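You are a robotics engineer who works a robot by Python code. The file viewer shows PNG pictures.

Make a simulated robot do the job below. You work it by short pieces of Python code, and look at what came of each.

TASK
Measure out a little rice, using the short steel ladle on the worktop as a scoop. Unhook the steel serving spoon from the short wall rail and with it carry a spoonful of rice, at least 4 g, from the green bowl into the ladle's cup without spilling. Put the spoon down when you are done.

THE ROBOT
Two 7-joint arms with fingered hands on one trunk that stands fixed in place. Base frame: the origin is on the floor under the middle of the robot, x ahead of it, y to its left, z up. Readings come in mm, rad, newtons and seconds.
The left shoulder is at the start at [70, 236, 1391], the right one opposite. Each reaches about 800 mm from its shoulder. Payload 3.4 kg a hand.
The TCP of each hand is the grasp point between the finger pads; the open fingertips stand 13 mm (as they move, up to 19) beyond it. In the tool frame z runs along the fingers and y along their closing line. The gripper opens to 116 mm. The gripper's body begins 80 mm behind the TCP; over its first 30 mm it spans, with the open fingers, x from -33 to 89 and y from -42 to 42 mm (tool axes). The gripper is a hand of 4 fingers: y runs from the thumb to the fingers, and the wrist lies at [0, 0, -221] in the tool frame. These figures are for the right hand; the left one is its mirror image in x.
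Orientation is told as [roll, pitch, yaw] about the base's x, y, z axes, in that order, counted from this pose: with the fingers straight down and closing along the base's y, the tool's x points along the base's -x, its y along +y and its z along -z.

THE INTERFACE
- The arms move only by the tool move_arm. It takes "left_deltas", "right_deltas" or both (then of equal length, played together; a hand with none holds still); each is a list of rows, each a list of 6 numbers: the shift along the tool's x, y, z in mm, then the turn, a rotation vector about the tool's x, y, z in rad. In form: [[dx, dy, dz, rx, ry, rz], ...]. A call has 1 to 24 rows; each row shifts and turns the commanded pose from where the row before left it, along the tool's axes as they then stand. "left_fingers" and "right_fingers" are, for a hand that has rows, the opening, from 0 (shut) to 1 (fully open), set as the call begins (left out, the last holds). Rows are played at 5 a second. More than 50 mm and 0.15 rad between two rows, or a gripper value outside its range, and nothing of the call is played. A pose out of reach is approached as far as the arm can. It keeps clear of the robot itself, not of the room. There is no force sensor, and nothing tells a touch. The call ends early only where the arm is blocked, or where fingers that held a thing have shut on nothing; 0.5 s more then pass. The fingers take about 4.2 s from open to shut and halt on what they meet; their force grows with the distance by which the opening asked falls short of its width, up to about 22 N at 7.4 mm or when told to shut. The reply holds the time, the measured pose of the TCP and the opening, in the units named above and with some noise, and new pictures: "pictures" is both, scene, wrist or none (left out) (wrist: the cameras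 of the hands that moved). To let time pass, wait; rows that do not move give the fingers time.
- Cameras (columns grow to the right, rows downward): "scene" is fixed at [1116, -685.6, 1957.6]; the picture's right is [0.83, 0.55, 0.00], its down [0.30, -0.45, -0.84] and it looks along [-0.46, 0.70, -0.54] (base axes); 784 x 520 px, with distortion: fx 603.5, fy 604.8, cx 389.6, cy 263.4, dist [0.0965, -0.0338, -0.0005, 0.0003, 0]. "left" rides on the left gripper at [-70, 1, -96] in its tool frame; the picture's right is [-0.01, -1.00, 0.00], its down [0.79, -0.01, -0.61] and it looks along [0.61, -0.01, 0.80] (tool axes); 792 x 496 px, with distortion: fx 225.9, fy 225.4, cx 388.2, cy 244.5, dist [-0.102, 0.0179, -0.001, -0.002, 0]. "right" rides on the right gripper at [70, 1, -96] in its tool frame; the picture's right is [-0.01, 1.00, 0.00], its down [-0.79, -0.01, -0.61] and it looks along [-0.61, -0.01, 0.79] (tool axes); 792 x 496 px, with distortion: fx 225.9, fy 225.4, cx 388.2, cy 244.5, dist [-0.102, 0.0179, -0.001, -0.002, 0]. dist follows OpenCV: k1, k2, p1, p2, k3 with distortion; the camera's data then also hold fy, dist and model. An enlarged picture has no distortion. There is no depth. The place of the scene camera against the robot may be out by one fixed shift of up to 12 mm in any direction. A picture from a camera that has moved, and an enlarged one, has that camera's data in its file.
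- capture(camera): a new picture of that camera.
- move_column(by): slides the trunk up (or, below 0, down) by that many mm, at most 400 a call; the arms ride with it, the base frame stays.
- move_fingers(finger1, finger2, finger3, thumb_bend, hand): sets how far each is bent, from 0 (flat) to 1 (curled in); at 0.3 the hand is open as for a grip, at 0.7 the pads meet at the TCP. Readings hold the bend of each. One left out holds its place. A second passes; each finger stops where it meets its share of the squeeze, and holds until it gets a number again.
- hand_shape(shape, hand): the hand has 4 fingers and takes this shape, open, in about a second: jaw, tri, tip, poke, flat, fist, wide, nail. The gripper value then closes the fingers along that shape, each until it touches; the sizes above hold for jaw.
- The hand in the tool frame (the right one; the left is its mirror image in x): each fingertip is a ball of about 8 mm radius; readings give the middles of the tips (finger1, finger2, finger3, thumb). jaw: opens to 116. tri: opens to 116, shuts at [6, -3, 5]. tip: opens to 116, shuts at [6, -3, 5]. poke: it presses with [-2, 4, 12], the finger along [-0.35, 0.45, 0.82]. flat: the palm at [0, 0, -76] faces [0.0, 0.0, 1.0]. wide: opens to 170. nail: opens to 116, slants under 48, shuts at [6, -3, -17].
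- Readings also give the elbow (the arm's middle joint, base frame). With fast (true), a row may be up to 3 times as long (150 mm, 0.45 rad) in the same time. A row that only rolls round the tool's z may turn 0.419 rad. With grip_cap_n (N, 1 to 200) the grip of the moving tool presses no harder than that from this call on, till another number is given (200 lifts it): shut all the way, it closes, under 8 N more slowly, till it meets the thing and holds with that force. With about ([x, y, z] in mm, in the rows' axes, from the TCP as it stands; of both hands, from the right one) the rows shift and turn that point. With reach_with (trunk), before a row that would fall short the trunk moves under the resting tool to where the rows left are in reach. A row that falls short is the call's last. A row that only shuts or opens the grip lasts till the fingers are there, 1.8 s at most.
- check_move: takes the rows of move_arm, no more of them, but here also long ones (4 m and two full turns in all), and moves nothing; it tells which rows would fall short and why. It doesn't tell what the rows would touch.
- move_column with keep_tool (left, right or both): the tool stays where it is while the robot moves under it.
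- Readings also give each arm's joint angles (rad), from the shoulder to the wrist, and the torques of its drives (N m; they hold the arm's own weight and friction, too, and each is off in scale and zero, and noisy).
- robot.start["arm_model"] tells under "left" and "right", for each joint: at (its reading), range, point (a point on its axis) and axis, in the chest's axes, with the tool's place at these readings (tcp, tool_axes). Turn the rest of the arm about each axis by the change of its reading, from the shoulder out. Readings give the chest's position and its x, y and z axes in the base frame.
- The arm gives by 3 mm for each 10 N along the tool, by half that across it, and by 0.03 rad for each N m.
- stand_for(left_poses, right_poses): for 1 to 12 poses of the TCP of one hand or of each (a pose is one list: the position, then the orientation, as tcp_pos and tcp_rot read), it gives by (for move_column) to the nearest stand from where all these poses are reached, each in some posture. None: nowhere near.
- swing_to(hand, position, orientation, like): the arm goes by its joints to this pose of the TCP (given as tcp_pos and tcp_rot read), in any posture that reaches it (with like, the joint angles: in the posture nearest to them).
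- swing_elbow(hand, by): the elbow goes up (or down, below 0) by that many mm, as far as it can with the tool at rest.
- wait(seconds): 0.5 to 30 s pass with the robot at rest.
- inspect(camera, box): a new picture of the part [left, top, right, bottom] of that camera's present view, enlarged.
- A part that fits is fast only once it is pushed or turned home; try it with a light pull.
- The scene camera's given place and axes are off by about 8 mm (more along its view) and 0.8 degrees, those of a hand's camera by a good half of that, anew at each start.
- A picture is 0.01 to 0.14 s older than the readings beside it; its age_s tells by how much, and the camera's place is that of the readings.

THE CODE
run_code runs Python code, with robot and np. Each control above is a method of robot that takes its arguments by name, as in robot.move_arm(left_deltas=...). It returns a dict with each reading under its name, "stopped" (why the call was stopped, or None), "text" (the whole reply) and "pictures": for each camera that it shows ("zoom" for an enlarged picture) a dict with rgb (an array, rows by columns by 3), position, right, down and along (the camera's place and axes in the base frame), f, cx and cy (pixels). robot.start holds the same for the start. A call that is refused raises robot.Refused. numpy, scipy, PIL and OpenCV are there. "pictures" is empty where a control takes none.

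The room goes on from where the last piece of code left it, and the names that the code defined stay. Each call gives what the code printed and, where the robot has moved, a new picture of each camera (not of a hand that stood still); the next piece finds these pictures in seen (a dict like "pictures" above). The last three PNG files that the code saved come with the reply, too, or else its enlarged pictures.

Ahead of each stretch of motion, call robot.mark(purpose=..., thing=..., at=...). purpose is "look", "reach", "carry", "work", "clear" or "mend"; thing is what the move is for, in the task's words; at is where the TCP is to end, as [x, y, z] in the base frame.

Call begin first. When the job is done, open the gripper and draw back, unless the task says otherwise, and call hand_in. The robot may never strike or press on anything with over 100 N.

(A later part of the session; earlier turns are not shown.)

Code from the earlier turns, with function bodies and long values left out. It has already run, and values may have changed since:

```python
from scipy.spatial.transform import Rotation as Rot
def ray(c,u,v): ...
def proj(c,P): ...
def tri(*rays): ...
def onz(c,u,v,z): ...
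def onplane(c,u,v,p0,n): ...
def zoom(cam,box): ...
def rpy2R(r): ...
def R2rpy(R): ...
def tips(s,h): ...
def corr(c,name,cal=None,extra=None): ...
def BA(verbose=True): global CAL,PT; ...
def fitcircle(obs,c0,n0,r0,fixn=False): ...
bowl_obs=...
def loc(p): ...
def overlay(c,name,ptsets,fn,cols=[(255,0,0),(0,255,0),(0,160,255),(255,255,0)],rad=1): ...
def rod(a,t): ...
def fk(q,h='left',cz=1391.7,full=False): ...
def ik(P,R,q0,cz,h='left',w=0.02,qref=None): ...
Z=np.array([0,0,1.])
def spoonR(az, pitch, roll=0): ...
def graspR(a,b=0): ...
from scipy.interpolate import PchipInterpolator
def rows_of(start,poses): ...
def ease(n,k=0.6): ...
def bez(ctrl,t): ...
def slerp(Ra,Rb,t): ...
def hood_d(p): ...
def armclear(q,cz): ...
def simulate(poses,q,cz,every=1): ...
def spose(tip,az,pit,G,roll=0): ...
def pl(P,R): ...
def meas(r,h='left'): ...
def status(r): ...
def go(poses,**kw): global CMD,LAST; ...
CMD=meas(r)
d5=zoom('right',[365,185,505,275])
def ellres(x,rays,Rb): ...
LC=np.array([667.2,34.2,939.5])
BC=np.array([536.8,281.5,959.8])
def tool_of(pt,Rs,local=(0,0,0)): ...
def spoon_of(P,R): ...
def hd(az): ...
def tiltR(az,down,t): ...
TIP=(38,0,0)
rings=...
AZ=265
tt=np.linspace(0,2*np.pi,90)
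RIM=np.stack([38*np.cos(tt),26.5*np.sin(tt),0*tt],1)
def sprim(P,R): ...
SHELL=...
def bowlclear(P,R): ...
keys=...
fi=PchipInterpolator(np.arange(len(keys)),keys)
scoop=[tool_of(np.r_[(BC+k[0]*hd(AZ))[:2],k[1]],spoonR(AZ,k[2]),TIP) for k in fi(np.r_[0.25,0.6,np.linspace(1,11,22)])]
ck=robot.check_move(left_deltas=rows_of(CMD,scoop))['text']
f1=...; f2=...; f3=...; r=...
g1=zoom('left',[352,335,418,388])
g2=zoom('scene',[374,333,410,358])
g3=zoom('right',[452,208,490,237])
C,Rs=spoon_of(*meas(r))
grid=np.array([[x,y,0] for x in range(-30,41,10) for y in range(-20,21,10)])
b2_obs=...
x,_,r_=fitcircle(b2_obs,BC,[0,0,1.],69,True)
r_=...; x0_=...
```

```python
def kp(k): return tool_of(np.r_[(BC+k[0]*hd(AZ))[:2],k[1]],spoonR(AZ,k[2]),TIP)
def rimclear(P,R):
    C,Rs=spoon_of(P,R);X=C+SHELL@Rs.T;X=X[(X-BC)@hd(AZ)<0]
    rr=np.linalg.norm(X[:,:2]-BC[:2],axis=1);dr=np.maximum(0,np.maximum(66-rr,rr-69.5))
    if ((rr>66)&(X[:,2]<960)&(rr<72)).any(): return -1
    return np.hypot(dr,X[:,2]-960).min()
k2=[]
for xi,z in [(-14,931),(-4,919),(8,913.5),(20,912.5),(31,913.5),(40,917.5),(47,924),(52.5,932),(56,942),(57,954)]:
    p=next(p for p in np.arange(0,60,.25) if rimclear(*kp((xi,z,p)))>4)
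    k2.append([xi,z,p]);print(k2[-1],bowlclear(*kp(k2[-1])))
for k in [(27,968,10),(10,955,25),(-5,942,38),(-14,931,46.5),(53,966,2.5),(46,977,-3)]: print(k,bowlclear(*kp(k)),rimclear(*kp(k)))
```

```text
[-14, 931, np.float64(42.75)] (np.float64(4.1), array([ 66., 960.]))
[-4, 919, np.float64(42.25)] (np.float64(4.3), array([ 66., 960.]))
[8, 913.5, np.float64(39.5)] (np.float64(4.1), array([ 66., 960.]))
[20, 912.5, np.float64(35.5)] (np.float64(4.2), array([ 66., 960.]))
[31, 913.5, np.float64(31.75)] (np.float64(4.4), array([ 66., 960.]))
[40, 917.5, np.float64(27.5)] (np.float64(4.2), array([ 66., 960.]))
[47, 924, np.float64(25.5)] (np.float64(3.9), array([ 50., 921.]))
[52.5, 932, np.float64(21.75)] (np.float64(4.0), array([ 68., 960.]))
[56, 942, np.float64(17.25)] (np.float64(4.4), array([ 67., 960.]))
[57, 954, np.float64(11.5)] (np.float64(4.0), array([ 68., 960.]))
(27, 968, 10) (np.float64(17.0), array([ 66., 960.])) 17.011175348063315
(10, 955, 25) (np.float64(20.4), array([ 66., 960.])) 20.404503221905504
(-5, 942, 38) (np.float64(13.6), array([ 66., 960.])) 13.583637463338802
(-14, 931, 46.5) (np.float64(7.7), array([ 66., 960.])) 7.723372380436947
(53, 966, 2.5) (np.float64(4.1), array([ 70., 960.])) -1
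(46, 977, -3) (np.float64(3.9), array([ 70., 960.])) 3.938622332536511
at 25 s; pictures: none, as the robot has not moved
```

```python
kA=np.array([[40,976,0],[27,966,9],[10,953,23],[-6,940,37],[-14,931,45]])
kB=np.array([(-14,931,45),(-4,919,43),(8,913.5,39.5),(20,912.5,35.5),(31,913.5,31.75),(40,917.5,28.3),(47,924,25.5),(52,932,21.75),(53,942,17),(49,954,10.5),(43,968,3.5),(40,983,-2)])
pa=[kp(k) for k in PchipInterpolator(np.arange(len(kA)),kA)(4*ease(8,.4))]
pb=[kp(k) for k in PchipInterpolator(np.arange(len(kB)),kB)(11*ease(23,.25))]
print([float(bowlclear(*p)[0]) for p in pa+pb])
ck=robot.check_move(left_deltas=rows_of(CMD,pa+pb[::2]))['text'];print(ck)
if ck.startswith('every') and min(bowlclear(*p)[0] for p in pa+pb)>3:
    robot.mark(purpose='work',thing='rice in the green bowl (fill the spoon)',at=pb[-1][0].round().tolist())
    r=go(pa);r=go(pb)
    f1=zoom('left',[335,315,435,395])
    f2=zoom('scene',[360,315,440,382])
    f3=zoom('right',[440,185,510,250])
```

```text
[10.6, 12.8, 15.2, 16.3, 13.4, 9.8, 7.5, 6.3, 5.9, 6.5, 4.9, 4.3, 4.2, 4.2, 4.3, 4.4, 4.5, 5.2, 4.8, 4.1, 3.8, 4.0, 4.1, 4.0, 3.9, 5.8, 7.5, 7.3, 8.3, 10.1, 12.2]
every row is in reach
left fingertips at the last pose, as now bent (base frame): [[536.0, 434.0, 970.0], [533.0, 396.0, 972.0], [558.0, 394.0, 974.0], [561.0, 432.0, 972.0]]
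Traceback (most recent call last):
  File "code31", line 10, in <module>
    r=go(pa);r=go(pb)
  File "code15", line 9, in go
    r=robot.move_arm(left_deltas=rows_of(CMD,poses),**kw)
Refused: row 4 steps farther than a row can; nothing moved
at 25 s; pictures: scene
```

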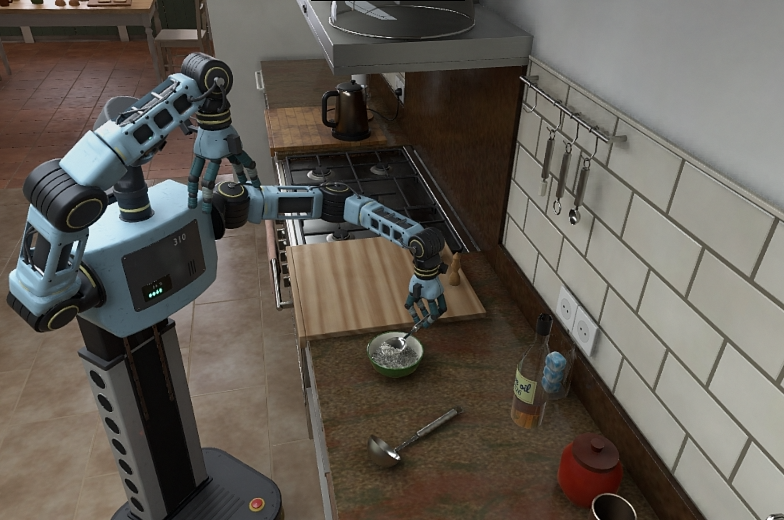

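```python
pa=[kp(k) for k in PchipInterpolator(np.arange(len(kA)),kA)(4*ease(11,.3))]
for st,pp in((CMD,pa),(pa[-1],pb)):
    rw=np.array(rows_of(st,pp));print(np.linalg.norm(rw[:,:3],axis=1).max(),np.linalg.norm(rw[:,3:],axis=1).max());assert np.linalg.norm(rw[:,3:],axis=1).max()<.149
robot.mark(purpose='work',thing='rice in the green bowl (fill the spoon)',at=pb[-1][0].round().tolist())
r=go(pa);r=go(pb)
f1=zoom('left',[335,315,435,395])
f2=zoom('scene',[360,315,440,382])
f3=zoom('right',[440,185,510,250])
```

```text
12.404336489994549 0.10819021806933016
7.007270487004959 0.057786456628486395
t 27.7 stop None tcp [ 548.9  417.5 1052.2] err [-0.4 -1.2 -1.3] [-0.002  0.001 -0.004] gap 12.7
 q [1.456, 0.894, -1.504, 1.573, -2.351, 1.892, 0.45] tau [11.98, 0.01, 5.59, 0.8, -0.7, 0.44, 0.09] elbow [263.7, 429.5, 1223.0] chest [3.8, 1.8, 1242.1]
t 32.9 stop None tcp [547.7 415.5 975.3] err [-1.3  0.5 -0.7] [ 0.003 -0.    -0.004] gap 12.7
 q [1.248, 1.031, -1.225, 1.265, -1.716, 1.513, 0.113] tau [11.75, 2.98, 5.78, 0.98, 0.08, 0.04, 0.02] elbow [228.6, 458.7, 1199.1] chest [3.6, 2.3, 1242.1]
at 33 s; pictures: scene, 137_zoom.png, 138_zoom.png, 139_zoom.png
```

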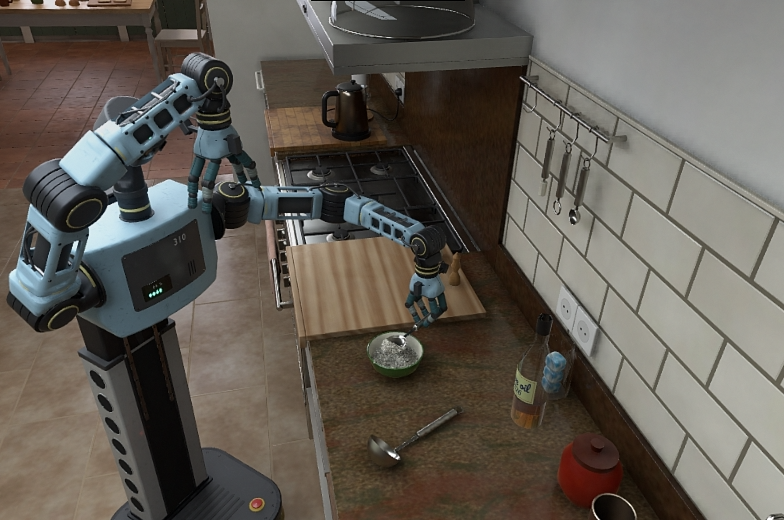

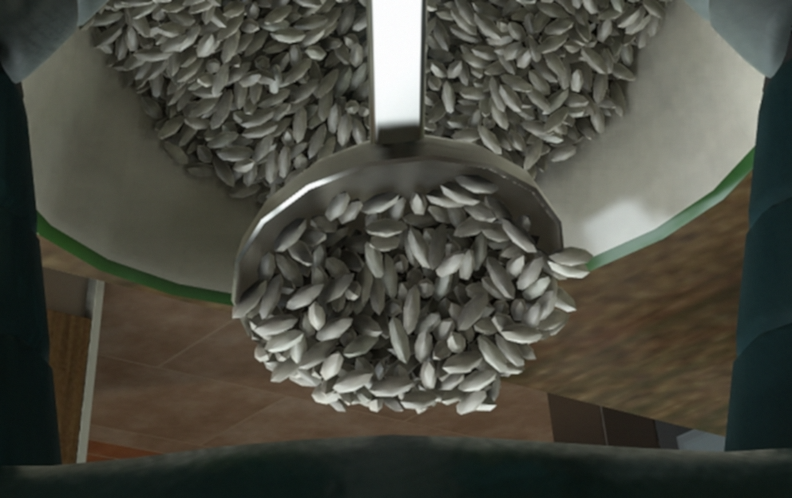

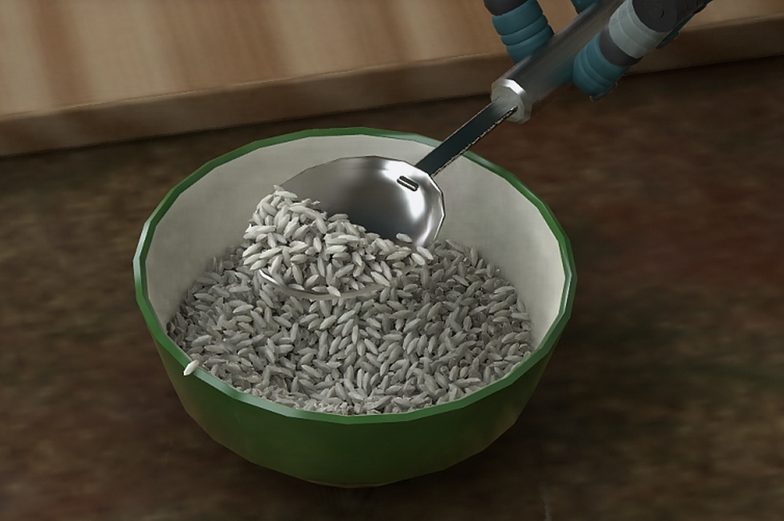

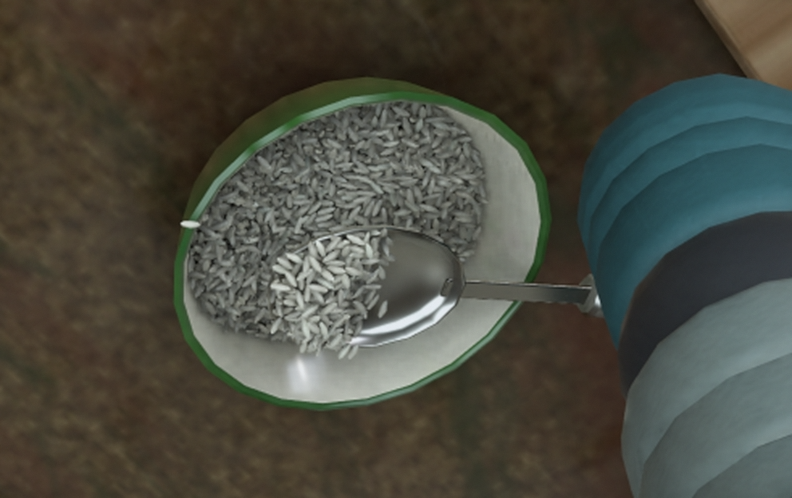

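```python
g1=zoom('left',[352,335,418,388]);g2=zoom('scene',[374,331,410,356]);g3=zoom('right',[452,208,490,237])
for c,n,fn in [(g1,'left','o1.png'),(g2,'scene','o2.png'),(g3,'right','o3.png')]:
    C,Rs=spoon_of(*meas(r));overlay(c,n,[sprim(*meas(r)),C+grid@Rs.T],fn,cols=[(255,0,0),(0,255,0)],rad=2)
nl=np.array([*(np.sin(np.radians(50.2))*hd(70.3)[:2]),np.cos(np.radians(50.2))])
XI,ETA=hd(250.3),hd(340.3)
HANDLE=np.vstack([np.array([[-x,8*np.cos(t),-5.5+9.5*np.sin(t)] for x in np.arange(86,200,3.) for t in np.linspace(0,6.28,13)]),np.array([[-210+12.5*np.cos(t),-2+12.5*np.sin(t),-6] for t in tt])])
FING=np.array([[x,sg*(12+(5-z)*0.5),z] for x in(-19,19) for sg in(-1,1) for z in np.arange(-60,6,5.)])
def cupd(X):
    d=X-LC;h=d@nl;rad=np.linalg.norm(d-np.outer(h,nl),axis=1)
    ds=np.where(h<0,np.abs(np.linalg.norm(d,axis=1)-39),np.hypot(h,rad-39))-0.7
    a,b=PT['lhbot'],PT['lring'];t=np.clip((X-a)@(b-a)/((b-a)@(b-a)),0,1)
    return np.minimum(ds,np.linalg.norm(X-a-np.outer(t,b-a),axis=1)-9)
oprof=np.vstack([np.linspace(a,b,15) for a,b in zip([[35,900],[50,915],[61,931],[70,960]],[[50,915],[61,931],[70,960],[66,960]])])
def bowld(X):
    rz=np.stack([np.linalg.norm(X[:,:2]-BC[:2],axis=1),X[:,2]],1);return np.linalg.norm(rz[:,None]-oprof[None],axis=2).min(1)
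def cupc(p): return np.array([(p-LC)@XI,(p-LC)@ETA,p[2]])
def report(P,R,cz=1242):
    C,Rs=spoon_of(P,R);X=C+np.vstack([SHELL,HANDLE])@Rs.T;F=P+FING@R.T;rim=C+RIM@Rs.T
    return 'c %s low %s cup %.1f bowl %.1f reach %.0f'%(cupc(C).round(),cupc(rim[rim[:,2].argmin()]).round(),min(cupd(X).min(),cupd(F).min()-10),min(bowld(X).min(),bowld(F).min()-10),np.linalg.norm(P-221.4*R[:,2]-[72,237,cz]))
def cp(xi,eta,z,az,dn,t): return tool_of(np.r_[(LC+xi*XI+eta*ETA)[:2],z],tiltR(az,dn,t))
HZ=283
pk=[(-34,-2,985,HZ,180,3),(-28,-2,962,HZ,180,3),(-20,-2,945,HZ,180,3),(-11,-2,934,HZ,190,3),(-9,-2,932,HZ,235,12),(-9,-2,936,HZ,245,25),(-9,-2,942,HZ,247,38),(-9,-2,948,HZ,247,50),(-8,-2,955,HZ,245,62),(-7,-2,959,HZ,242,74),(-6,-2,961,HZ,240,84)]
for k in pk: print(k,report(*cp(*k)))
print(robot.check_move(left_deltas=rows_of(CMD,[cp(*k) for k in pk]))['text'])
q=simulate([cp(*k) for k in pk],np.array(r['left_joint angles']),1242)
```

```text
(-34, -2, 985, 283, 180, 3) c [-34.  -2. 985.] low [-31. -30. 984.] cup 27.4 bowl 18.3 reach 552
(-28, -2, 962, 283, 180, 3) c [-28.  -2. 962.] low [-25. -30. 961.] cup 15.7 bowl 9.9 reach 552
(-20, -2, 945, 283, 180, 3) c [-20.  -2. 945.] low [-17. -30. 944.] cup 11.4 bowl 14.0 reach 553
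(-11, -2, 934, 283, 190, 3) c [-11.  -2. 934.] low [  2. -25. 933.] cup 5.6 bowl 16.4 reach 552
(-9, -2, 932, 283, 235, 12) c [ -9.  -2. 932.] low [ 25.   1. 925.] cup 4.4 bowl 7.6 reach 540
(-9, -2, 936, 283, 245, 25) c [ -9.  -2. 936.] low [ 23.   6. 922.] cup 6.3 bowl 37.0 reach 536
(-9, -2, 942, 283, 247, 38) c [ -9.  -2. 942.] low [ 19.   6. 921.] cup 8.1 bowl 70.8 reach 536
(-9, -2, 948, 283, 247, 50) c [ -9.  -2. 948.] low [ 14.   6. 922.] cup 9.8 bowl 94.3 reach 539
(-8, -2, 955, 283, 245, 62) c [ -8.  -2. 955.] low [  9.   7. 925.] cup 9.7 bowl 115.5 reach 540
(-7, -2, 959, 283, 242, 74) c [ -7.  -2. 959.] low [  4.   7. 927.] cup 9.2 bowl 129.1 reach 539
(-6, -2, 961, 283, 240, 84) c [ -6.  -2. 961.] low [ -1.   9. 928.] cup 9.0 bowl 136.7 reach 542
every row is in reach
left fingertips at the last pose, as now bent (base frame): [[575.0, 111.0, 1064.0], [596.0, 96.0, 1037.0], [612.0, 87.0, 1054.0], [591.0, 102.0, 1081.0]]
0 [647. 200. 983.] [ 1.39  0.34 -1.29  0.8  -1.9   1.5   0.66] err 0.000 elbow [ 334.  302. 1200.] reach 554 hood 302
1 [645. 194. 960.] [ 1.35  0.33 -1.3   0.8  -1.91  1.46  0.67] err 0.000 elbow [ 333.  299. 1190.] reach 554 hood 308
2 [642. 186. 943.] [ 1.32  0.31 -1.31  0.8  -1.92  1.43  0.69] err 0.000 elbow [ 332.  295. 1183.] reach 554 hood 313
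3 [639. 178. 933.] [ 1.31  0.3  -1.32  0.8  -1.93  1.42  0.71] err 0.000 elbow [ 332.  290. 1178.] reach 554 hood 315
4 [637. 175. 950.] [ 1.35  0.3  -1.41  0.93 -2.05  1.47  0.86] err 0.000 elbow [ 334.  290. 1187.] reach 542 hood 312
5 [634. 167. 981.] [ 1.42  0.22 -1.51  0.97 -2.17  1.6   0.98] err 0.000 elbow [ 340.  268. 1202.] reach 537 hood 313
6 [ 629.  155. 1009.] [ 1.47  0.12 -1.61  0.97 -2.27  1.72  1.05] err 0.000 elbow [ 344.  240. 1212.] reach 537 hood 317
7 [ 623.  140. 1032.] [ 1.49  0.01 -1.71  0.94 -2.36  1.82  1.1 ] err 0.000 elbow [ 343.  210. 1217.] reach 541 hood 323
8 [ 614.  124. 1050.] [ 1.5  -0.08 -1.81  0.94 -2.46  1.91  1.15] err 0.000 elbow [ 339.  186. 1215.] reach 541 hood 330
9 [ 603.  109. 1058.] [ 1.48 -0.15 -1.93  0.95 -2.56  1.98  1.23] err 0.000 elbow [ 335.  168. 1208.] reach 540 hood 333
10 [ 593.   97. 1060.] [ 1.49 -0.25 -2.13  0.92 -2.53  2.01  1.32] err 0.006 elbow [ 327.  146. 1206.] reach 543 hood 337
at 33 s; pictures: scene, o1.png, o2.png, o3.png
```

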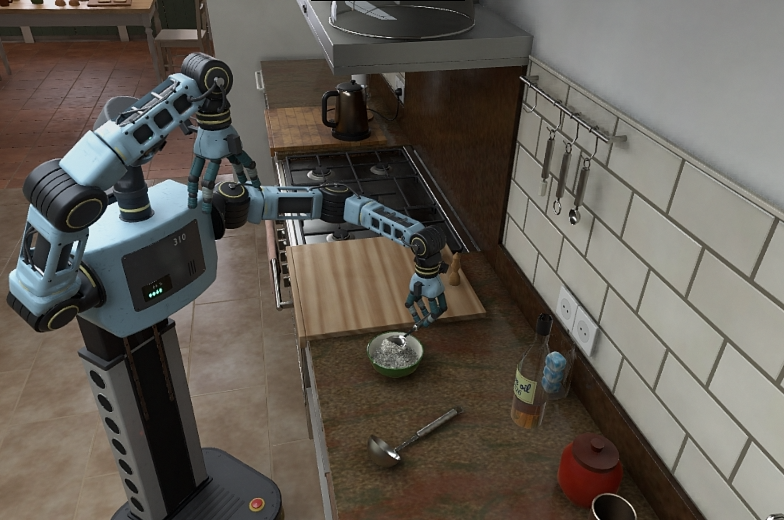

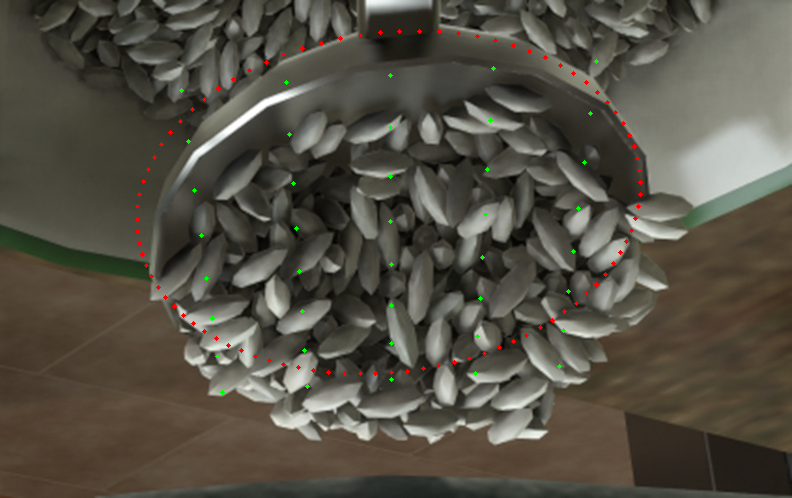

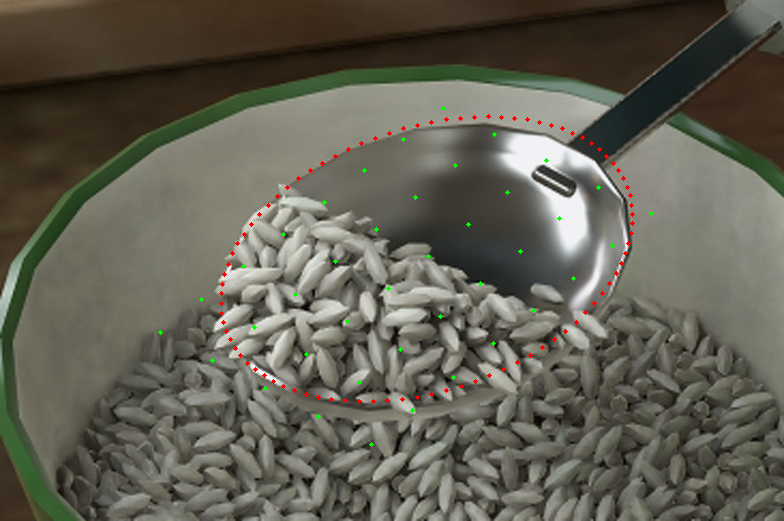

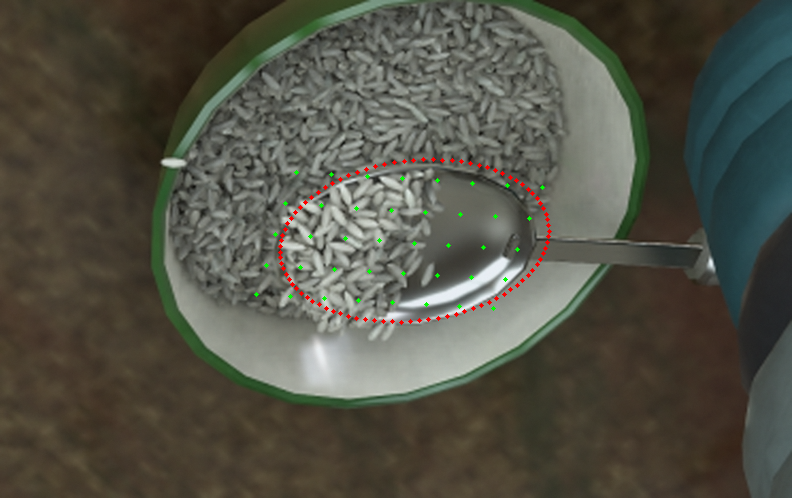

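```python
print('grain',tri(ray(corr(f2,'scene'),190,367),ray(corr(f3,'right'),189,224)))
Ca,Ra=spoon_of(*CMD);Cb,Rb_=spoon_of(*cp(-28,-2,962,HZ,175,3))
car=[]
n=22
for i,t in enumerate(ease(n,.9)):
    C=bez([Ca,Ca+[25,-55,22],Cb+[-8,45,48],Cb],t)
    u=min(1,(i+1)/4);u=3*u*u-2*u**3
    car.append(tool_of(C,spoonR(AZ+(HZ-AZ)*t,-2+1*t,3*u)))
print(Rot.from_matrix(spoon_of(*car[-1])[1].T@Rb_).as_rotvec())
for p in car[1::2]: print(report(*p))
rw=np.array(rows_of(CMD,car));print(np.linalg.norm(rw[:,:3],axis=1).round(1))
ck=robot.check_move(left_deltas=rw.tolist())['text'];print(ck)
mins=min(min(cupd(X).min(),bowld(X).min()) for X in [spoon_of(*p)[0]+np.vstack([SHELL,HANDLE])@spoon_of(*p)[1].T for p in car]);print(mins)
if ck.startswith('every') and mins>7 and np.linalg.norm(Rot.from_matrix(spoon_of(*car[-1])[1].T@Rb_).as_rotvec())<.02:
    robot.mark(purpose='carry',thing="spoonful of rice to the ladle's cup",at=car[-1][0].round().tolist())
    r=go(car)
    f1=zoom('left',[325,310,450,395])
    f2=zoom('scene',[355,405,440,475])
    f3=zoom('right',[362,222,422,270])
    for c,n,fn in [(f1,'left','o1.png'),(f2,'scene','o2.png'),(f3,'right','o3.png')]:
        e1=np.cross(nl,Z);e1/=np.linalg.norm(e1);e2=np.cross(nl,e1);cuprim=LC+39.2*(np.outer(np.cos(tt),e1)+np.outer(np.sin(tt),e2))
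        overlay(c,n,[sprim(*meas(r)),cuprim],fn,cols=[(255,0,0),(255,255,0)])
```

```text
grain (array([519.75 , 214.033, 961.702]), [0.3, 0.3])
[-0.003  0.001 -0.   ]
c [-183. -202.  984.] low [-213. -222.  982.] cup 179.5 bowl 10.2 reach 497
c [-173. -191.  988.] low [-193. -217.  986.] cup 171.5 bowl 9.4 reach 490
c [-159. -172.  992.] low [-175. -199.  990.] cup 157.1 bowl 13.3 reach 491
c [-140. -146.  996.] low [-155. -173.  995.] cup 136.7 bowl 17.2 reach 495
c [-118. -113.  998.] low [-130. -142.  997.] cup 113.2 bowl 16.7 reach 505
c [-95. -80. 997.] low [-105. -109.  995.] cup 85.7 bowl 15.7 reach 518
c [-73. -50. 992.] low [-80. -79. 990.] cup 60.7 bowl 12.5 reach 531
c [-54. -26. 984.] low [-60. -56. 982.] cup 42.8 bowl 14.6 reach 542
c [-40. -12. 974.] low [-43. -41. 973.] cup 29.7 bowl 8.8 reach 549
c [-32.  -4. 966.] low [-34. -34. 965.] cup 20.0 bowl 9.2 reach 551
c [-28.  -2. 962.] low [-30. -31. 960.] cup 15.7 bowl 10.3 reach 552
[ 1.8  3.7  5.7  7.8 10.  12.2 14.3 16.2 17.7 18.7 19.1 19.  18.3 17.1 15.5 13.7 11.7  9.8  7.9  6.   4.1  2. ]
every row is in reach
left fingertips at the last pose, as now bent (base frame): [[627.0, 209.0, 952.0], [636.0, 172.0, 953.0], [660.0, 178.0, 955.0], [652.0, 215.0, 954.0]]
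8.053846799356497
t 37.9 stop None tcp [643.3 193.1 958.9] err [-1.3 -0.9  0.2] [-0.003  0.002 -0.003] gap 12.7
 q [1.339, 0.353, -1.299, 0.846, -1.909, 1.459, 0.693] tau [15.34, 0.42, 4.23, 1.65, -0.07, -0.15, 0.05] elbow [330.9, 303.2, 1184.7] chest [4.5, 0.9, 1241.8]
at 38 s; pictures: scene, left, o1.png, o2.png, o3.png
```

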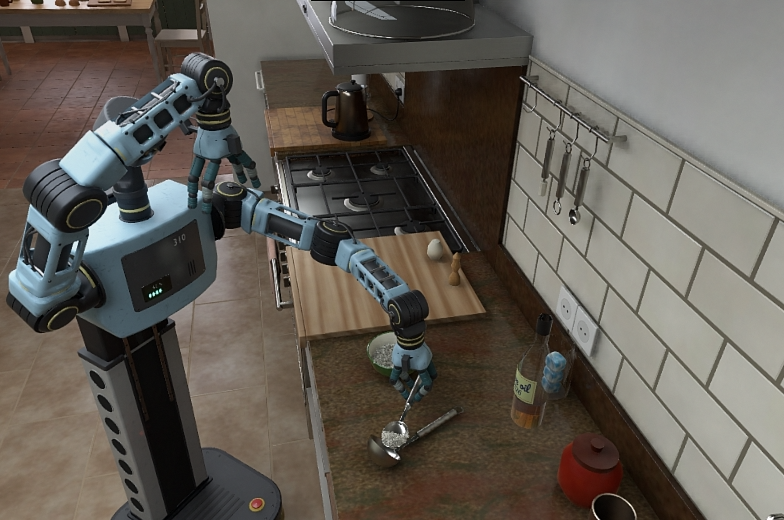

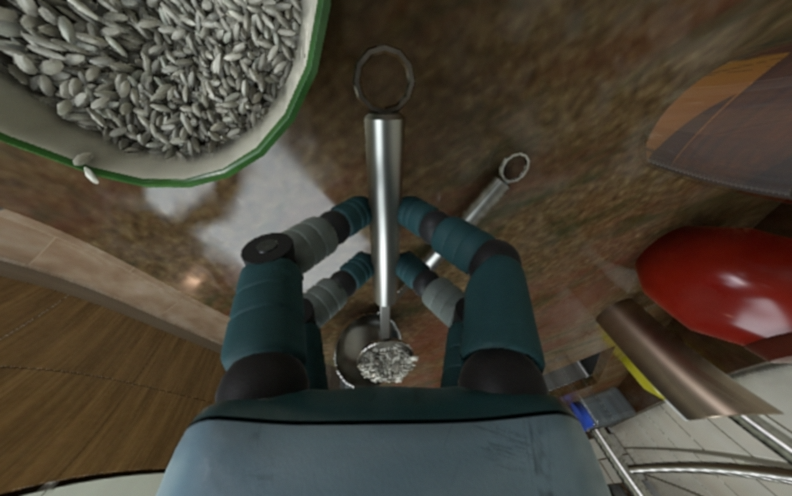

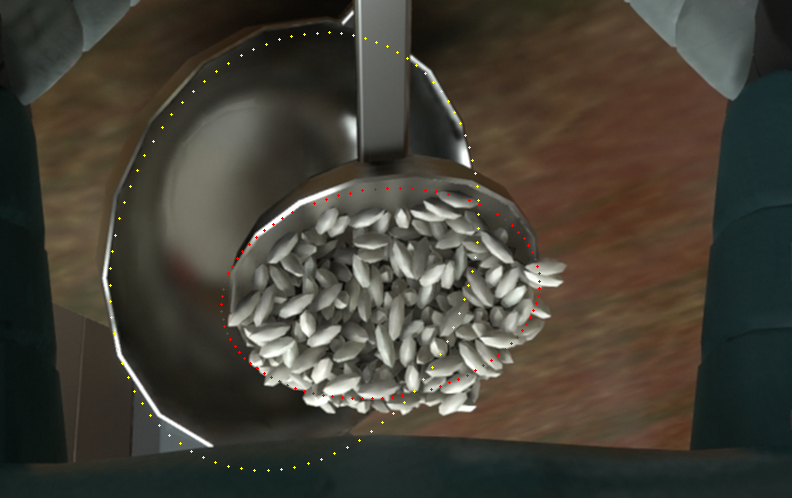

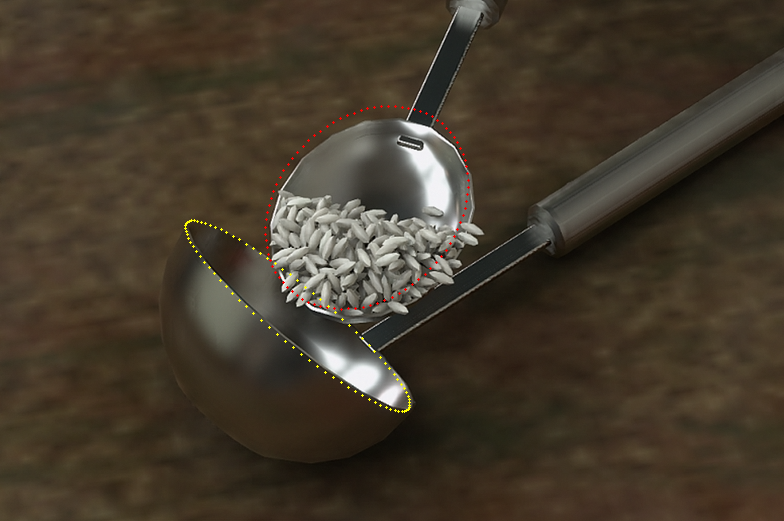

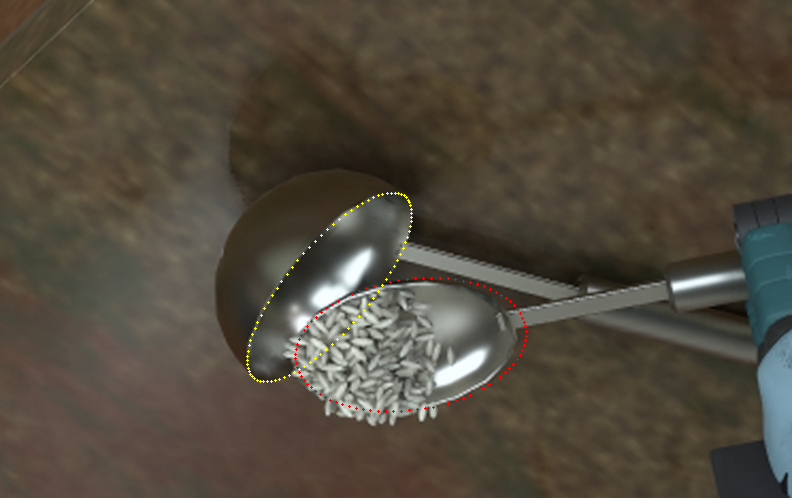

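```python
def cupclear(P,R):
    C,Rs=spoon_of(P,R);return cupd(C+SHELL@Rs.T).min()
for k in [(-11,935,190,3),(-9,934,235,12),(-8,937,245,25),(-8,942,247,38),(-7,948,247,50)]:
    print(k,[round(float(cupclear(*cp(k[0],e,k[1],HZ,k[2],k[3]))),1) for e in (-4,-2,0,2,4)])
OFF=np.array([-1.0,2.4,1.8])
def tv(dn,t): return np.cross(Z,hd(dn))*np.radians(t)
def kpose(v): return tool_of(np.r_[(LC+v[0]*XI+v[1]*ETA)[:2],v[2]]+OFF,Rot.from_rotvec(v[3:6]).as_matrix()@spoonR(HZ,0))
Cn,Rn=spoon_of(*CMD)
K=np.array([np.r_[cupc(Cn-OFF),Rot.from_matrix(Rn@spoonR(HZ,0).T).as_rotvec()]]+[np.r_[a,e,z,tv(dn,t)] for a,e,z,dn,t in [(-21,0,946,178,3),(-12,0.5,936,200,4),(-9,0.5,934.5,232,12),(-8,0,937,243,25),(-8,0,942,247,38),(-7,-1,948,247,50),(-5,-1,954,245,62),(-3,-1,958,242,74),(-2,-1,960,240,84)]])
KF=PchipInterpolator(np.arange(len(K)),K)
for s_ in np.arange(0,9.1,.5):
    P,R=kpose(KF(s_));print(s_,report(P-OFF,R))
ins=[kpose(KF(s_)) for s_ in 3*ease(12,.7)]
ck=robot.check_move(left_deltas=rows_of(CMD,ins+[kpose(k) for k in K[4:]]))['text'];print(ck)
if ck.startswith('every') and min(cupclear(p-OFF,R) for p,R in ins)>4.5:
    robot.mark(purpose='work',thing="rice (pour into the ladle's cup)",at=kpose(K[8])[0].round().tolist())
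    r=go(ins)
    f1=zoom('left',[325,310,450,395])
    f2=zoom('scene',[355,415,425,475])
    f3=zoom('right',[362,226,412,270])
```

```text
(-11, 935, 190, 3) [4.8, 6.2, 7.6, 5.7, 3.8]
(-9, 934, 235, 12) [4.0, 5.5, 5.6, 4.0, 2.3]
(-8, 937, 245, 25) [5.8, 6.1, 4.8, 3.3, 1.7]
(-8, 942, 247, 38) [7.5, 7.6, 6.1, 4.5, 2.7]
(-7, 948, 247, 50) [9.0, 9.5, 7.6, 5.7, 3.7]
0.0 c [-26.  -0. 960.] low [-28. -29. 959.] cup 13.1 bowl 12.1 reach 553
0.5 c [-24.  -0. 953.] low [-23. -29. 951.] cup 11.6 bowl 14.2 reach 554
1.0 c [-21.  -0. 946.] low [-18. -28. 945.] cup 10.0 bowl 15.8 reach 555
1.5 c [-16.   0. 940.] low [ -8. -26. 938.] cup 8.1 bowl 17.2 reach 554
2.0 c [-12.   1. 936.] low [  7. -18. 934.] cup 7.4 bowl 17.5 reach 552
2.5 c [-10.   1. 935.] low [ 20.  -5. 931.] cup 6.5 bowl 14.7 reach 546
3.0 c [ -9.   1. 934.] low [ 24.   2. 928.] cup 5.4 bowl 9.7 reach 540
3.5 c [ -8.   0. 935.] low [ 25.   6. 925.] cup 4.9 bowl 17.1 reach 536
4.0 c [ -8.  -0. 937.] low [ 24.   8. 923.] cup 4.8 bowl 37.7 reach 534
4.5 c [ -8.  -0. 939.] low [ 22.   8. 921.] cup 5.3 bowl 55.4 reach 535
5.0 c [ -8.  -0. 942.] low [ 20.   8. 921.] cup 6.1 bowl 72.6 reach 538
5.5 c [ -8.  -0. 945.] low [ 18.   8. 921.] cup 7.4 bowl 84.3 reach 540
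6.0 c [ -7.  -1. 948.] low [ 16.   7. 922.] cup 8.6 bowl 95.8 reach 541
6.5 c [ -6.  -1. 951.] low [ 14.   8. 923.] cup 8.5 bowl 106.9 reach 541
7.0 c [ -5.  -1. 954.] low [ 12.   8. 924.] cup 8.1 bowl 116.7 reach 542
7.5 c [ -4.  -1. 956.] low [ 10.   9. 925.] cup 7.5 bowl 124.6 reach 541
8.0 c [ -3.  -1. 958.] low [  8.   8. 926.] cup 6.9 bowl 130.9 reach 541
8.5 c [ -2.  -1. 959.] low [  6.   9. 926.] cup 6.6 bowl 135.9 reach 542
9.0 c [ -2.  -1. 960.] low [  3.  10. 927.] cup 6.3 bowl 139.4 reach 545
every row is in reach
left fingertips at the last pose, as now bent (base frame): [[574.0, 110.0, 1065.0], [595.0, 94.0, 1037.0], [611.0, 85.0, 1054.0], [590.0, 101.0, 1082.0]]
t 40.8 stop None tcp [635.8 176.  951.6] err [-2.7 -0.4 -1.7] [-0.001  0.007 -0.001] gap 12.7
 q [1.346, 0.326, -1.403, 0.981, -2.051, 1.482, 0.878] tau [15.86, -0.62, 4.35, 1.35, -0.32, 0.05, 0.02] elbow [333.1, 296.1, 1187.2] chest [4.5, 0.7, 1241.8]
at 41 s; pictures: scene, left, 154_zoom.png, 155_zoom.png, 156_zoom.png
```

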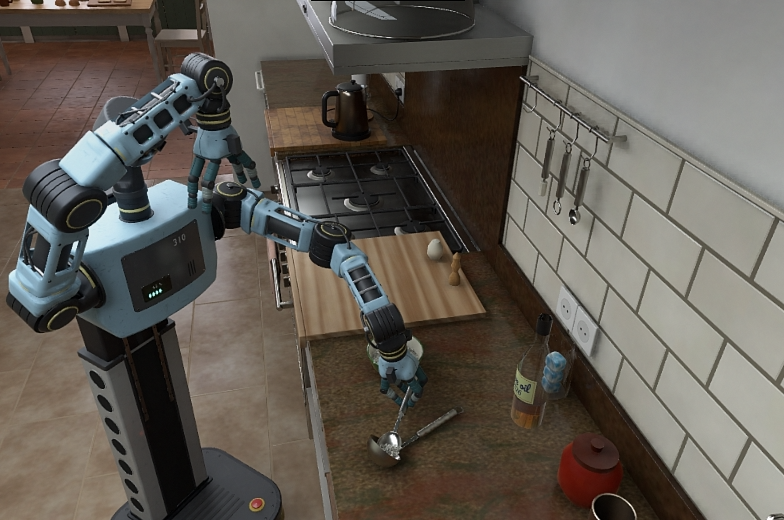

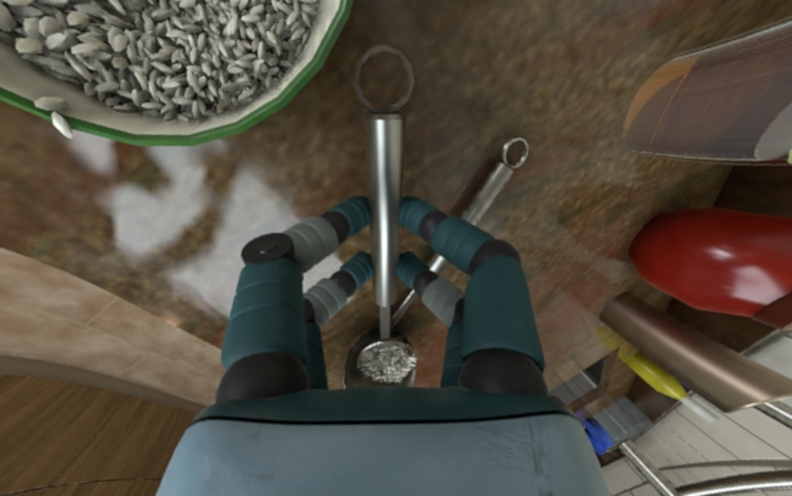

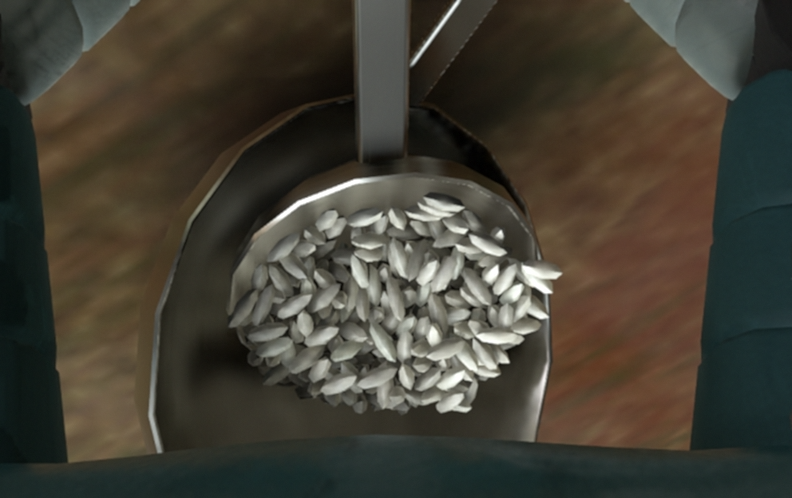

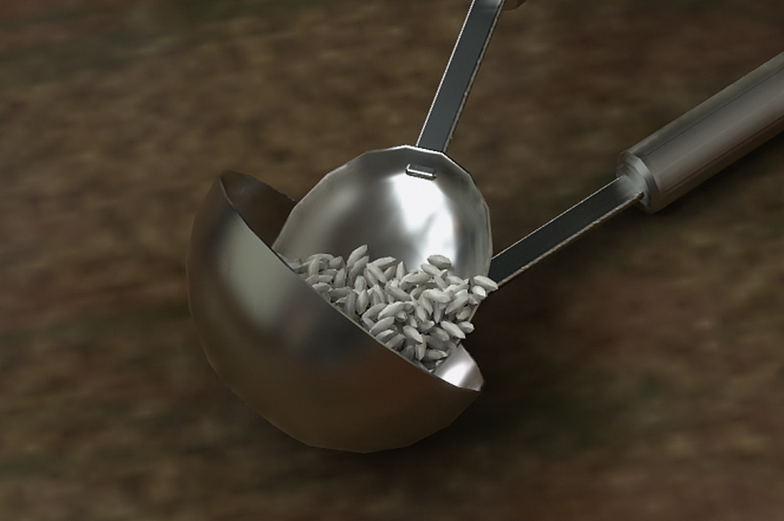

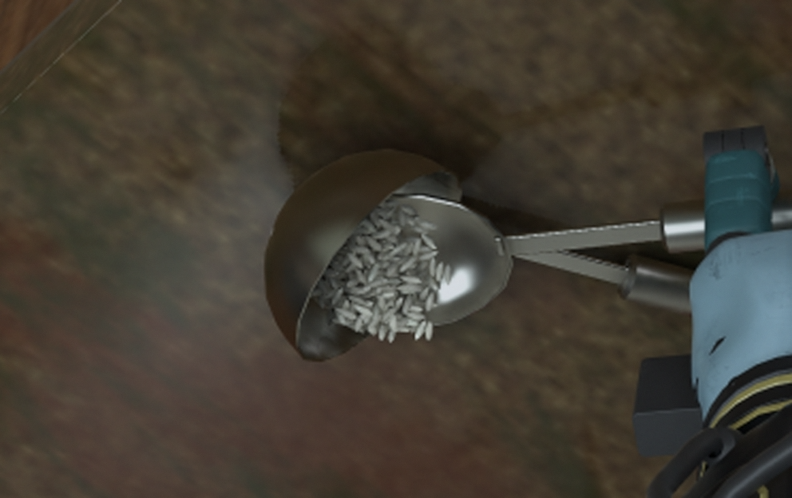

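```python
pour=[kpose(KF(s_)) for s_ in 3+3*ease(18,.4)]
r=go(pour)
f1=zoom('left',[325,310,450,395])
f2=zoom('scene',[355,415,425,475])
f3=zoom('right',[362,226,412,270])
```

```text
t 45.9 stop None tcp [ 620.6  139.9 1032.5] err [-1.7 -0.7 -1.3] [0.004 0.003 0.001] gap 12.7
 q [1.513, 0.023, -1.733, 0.984, -2.332, 1.836, 1.121] tau [15.26, -0.07, 4.01, 0.01, -0.82, 0.47, 0.09] elbow [342.0, 214.8, 1221.3] chest [3.3, -0.0, 1241.1]
at 46 s; pictures: scene, left, 159_zoom.png, 160_zoom.png, 161_zoom.png
```

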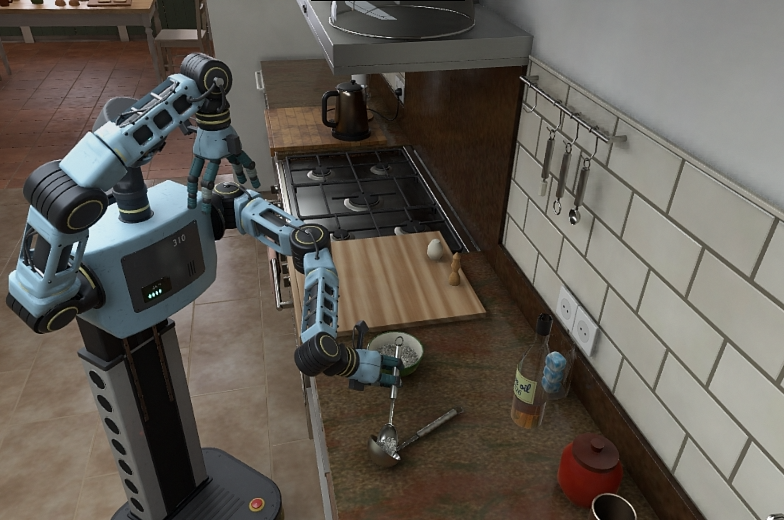

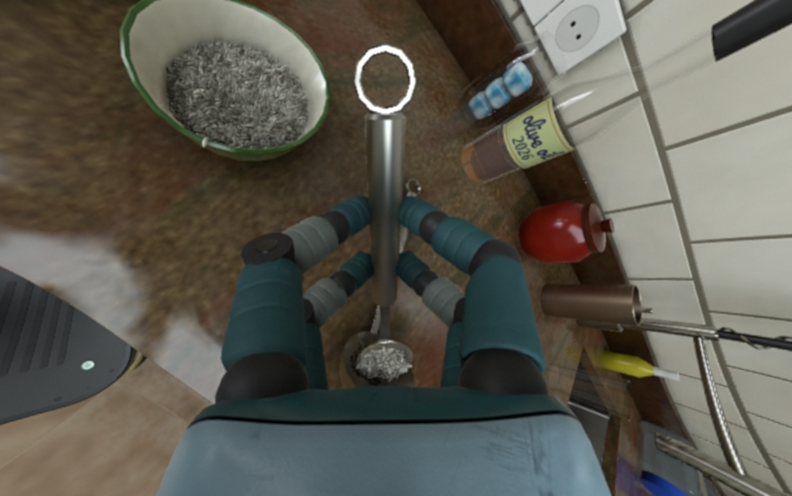

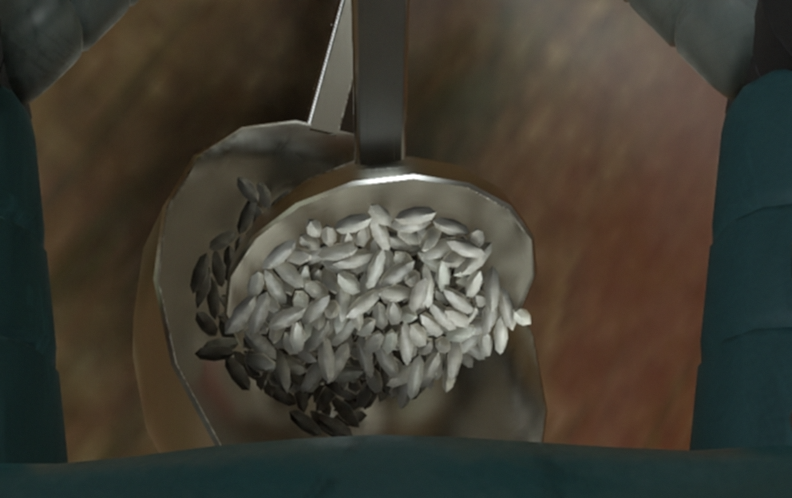

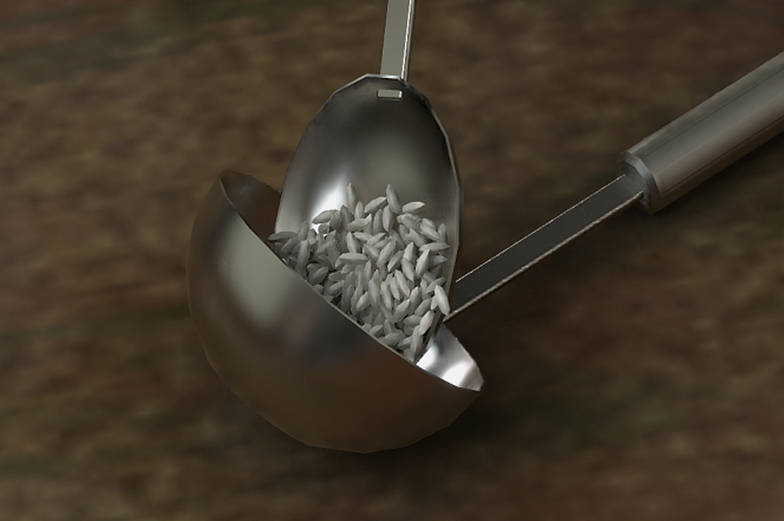

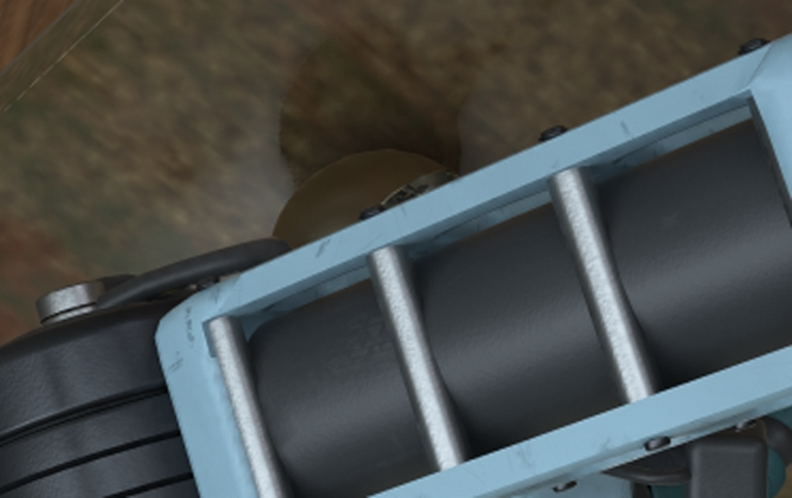

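```python
pour=[kpose(KF(s_)) for s_ in 6+2.6*ease(18,.4)]
ck=robot.check_move(left_deltas=rows_of(CMD,pour))['text'];print(ck)
if ck.startswith('every'):
    r=go(pour)
    f1=zoom('left',[325,310,450,395])
    f2=zoom('scene',[355,415,425,475])
    f3=zoom('right',[362,226,412,270])
```

```text
every row is in reach
left fingertips at the last pose, as now bent (base frame): [[578.0, 114.0, 1065.0], [597.0, 97.0, 1037.0], [614.0, 89.0, 1054.0], [594.0, 106.0, 1082.0]]
t 50.6 stop None tcp [ 594.7   97.7 1059.8] err [-0.6 -1.8 -0.8] [-0.001  0.001 -0.002] gap 12.7
 q [1.548, -0.232, -2.131, 0.967, -2.419, 1.995, 1.337] tau [13.21, -0.78, 2.68, -2.0, -0.95, 0.58, 0.01] elbow [330.1, 150.6, 1218.3] chest [3.1, 0.8, 1240.4]
at 51 s; pictures: scene, left, 165_zoom.png, 166_zoom.png, 167_zoom.png
```

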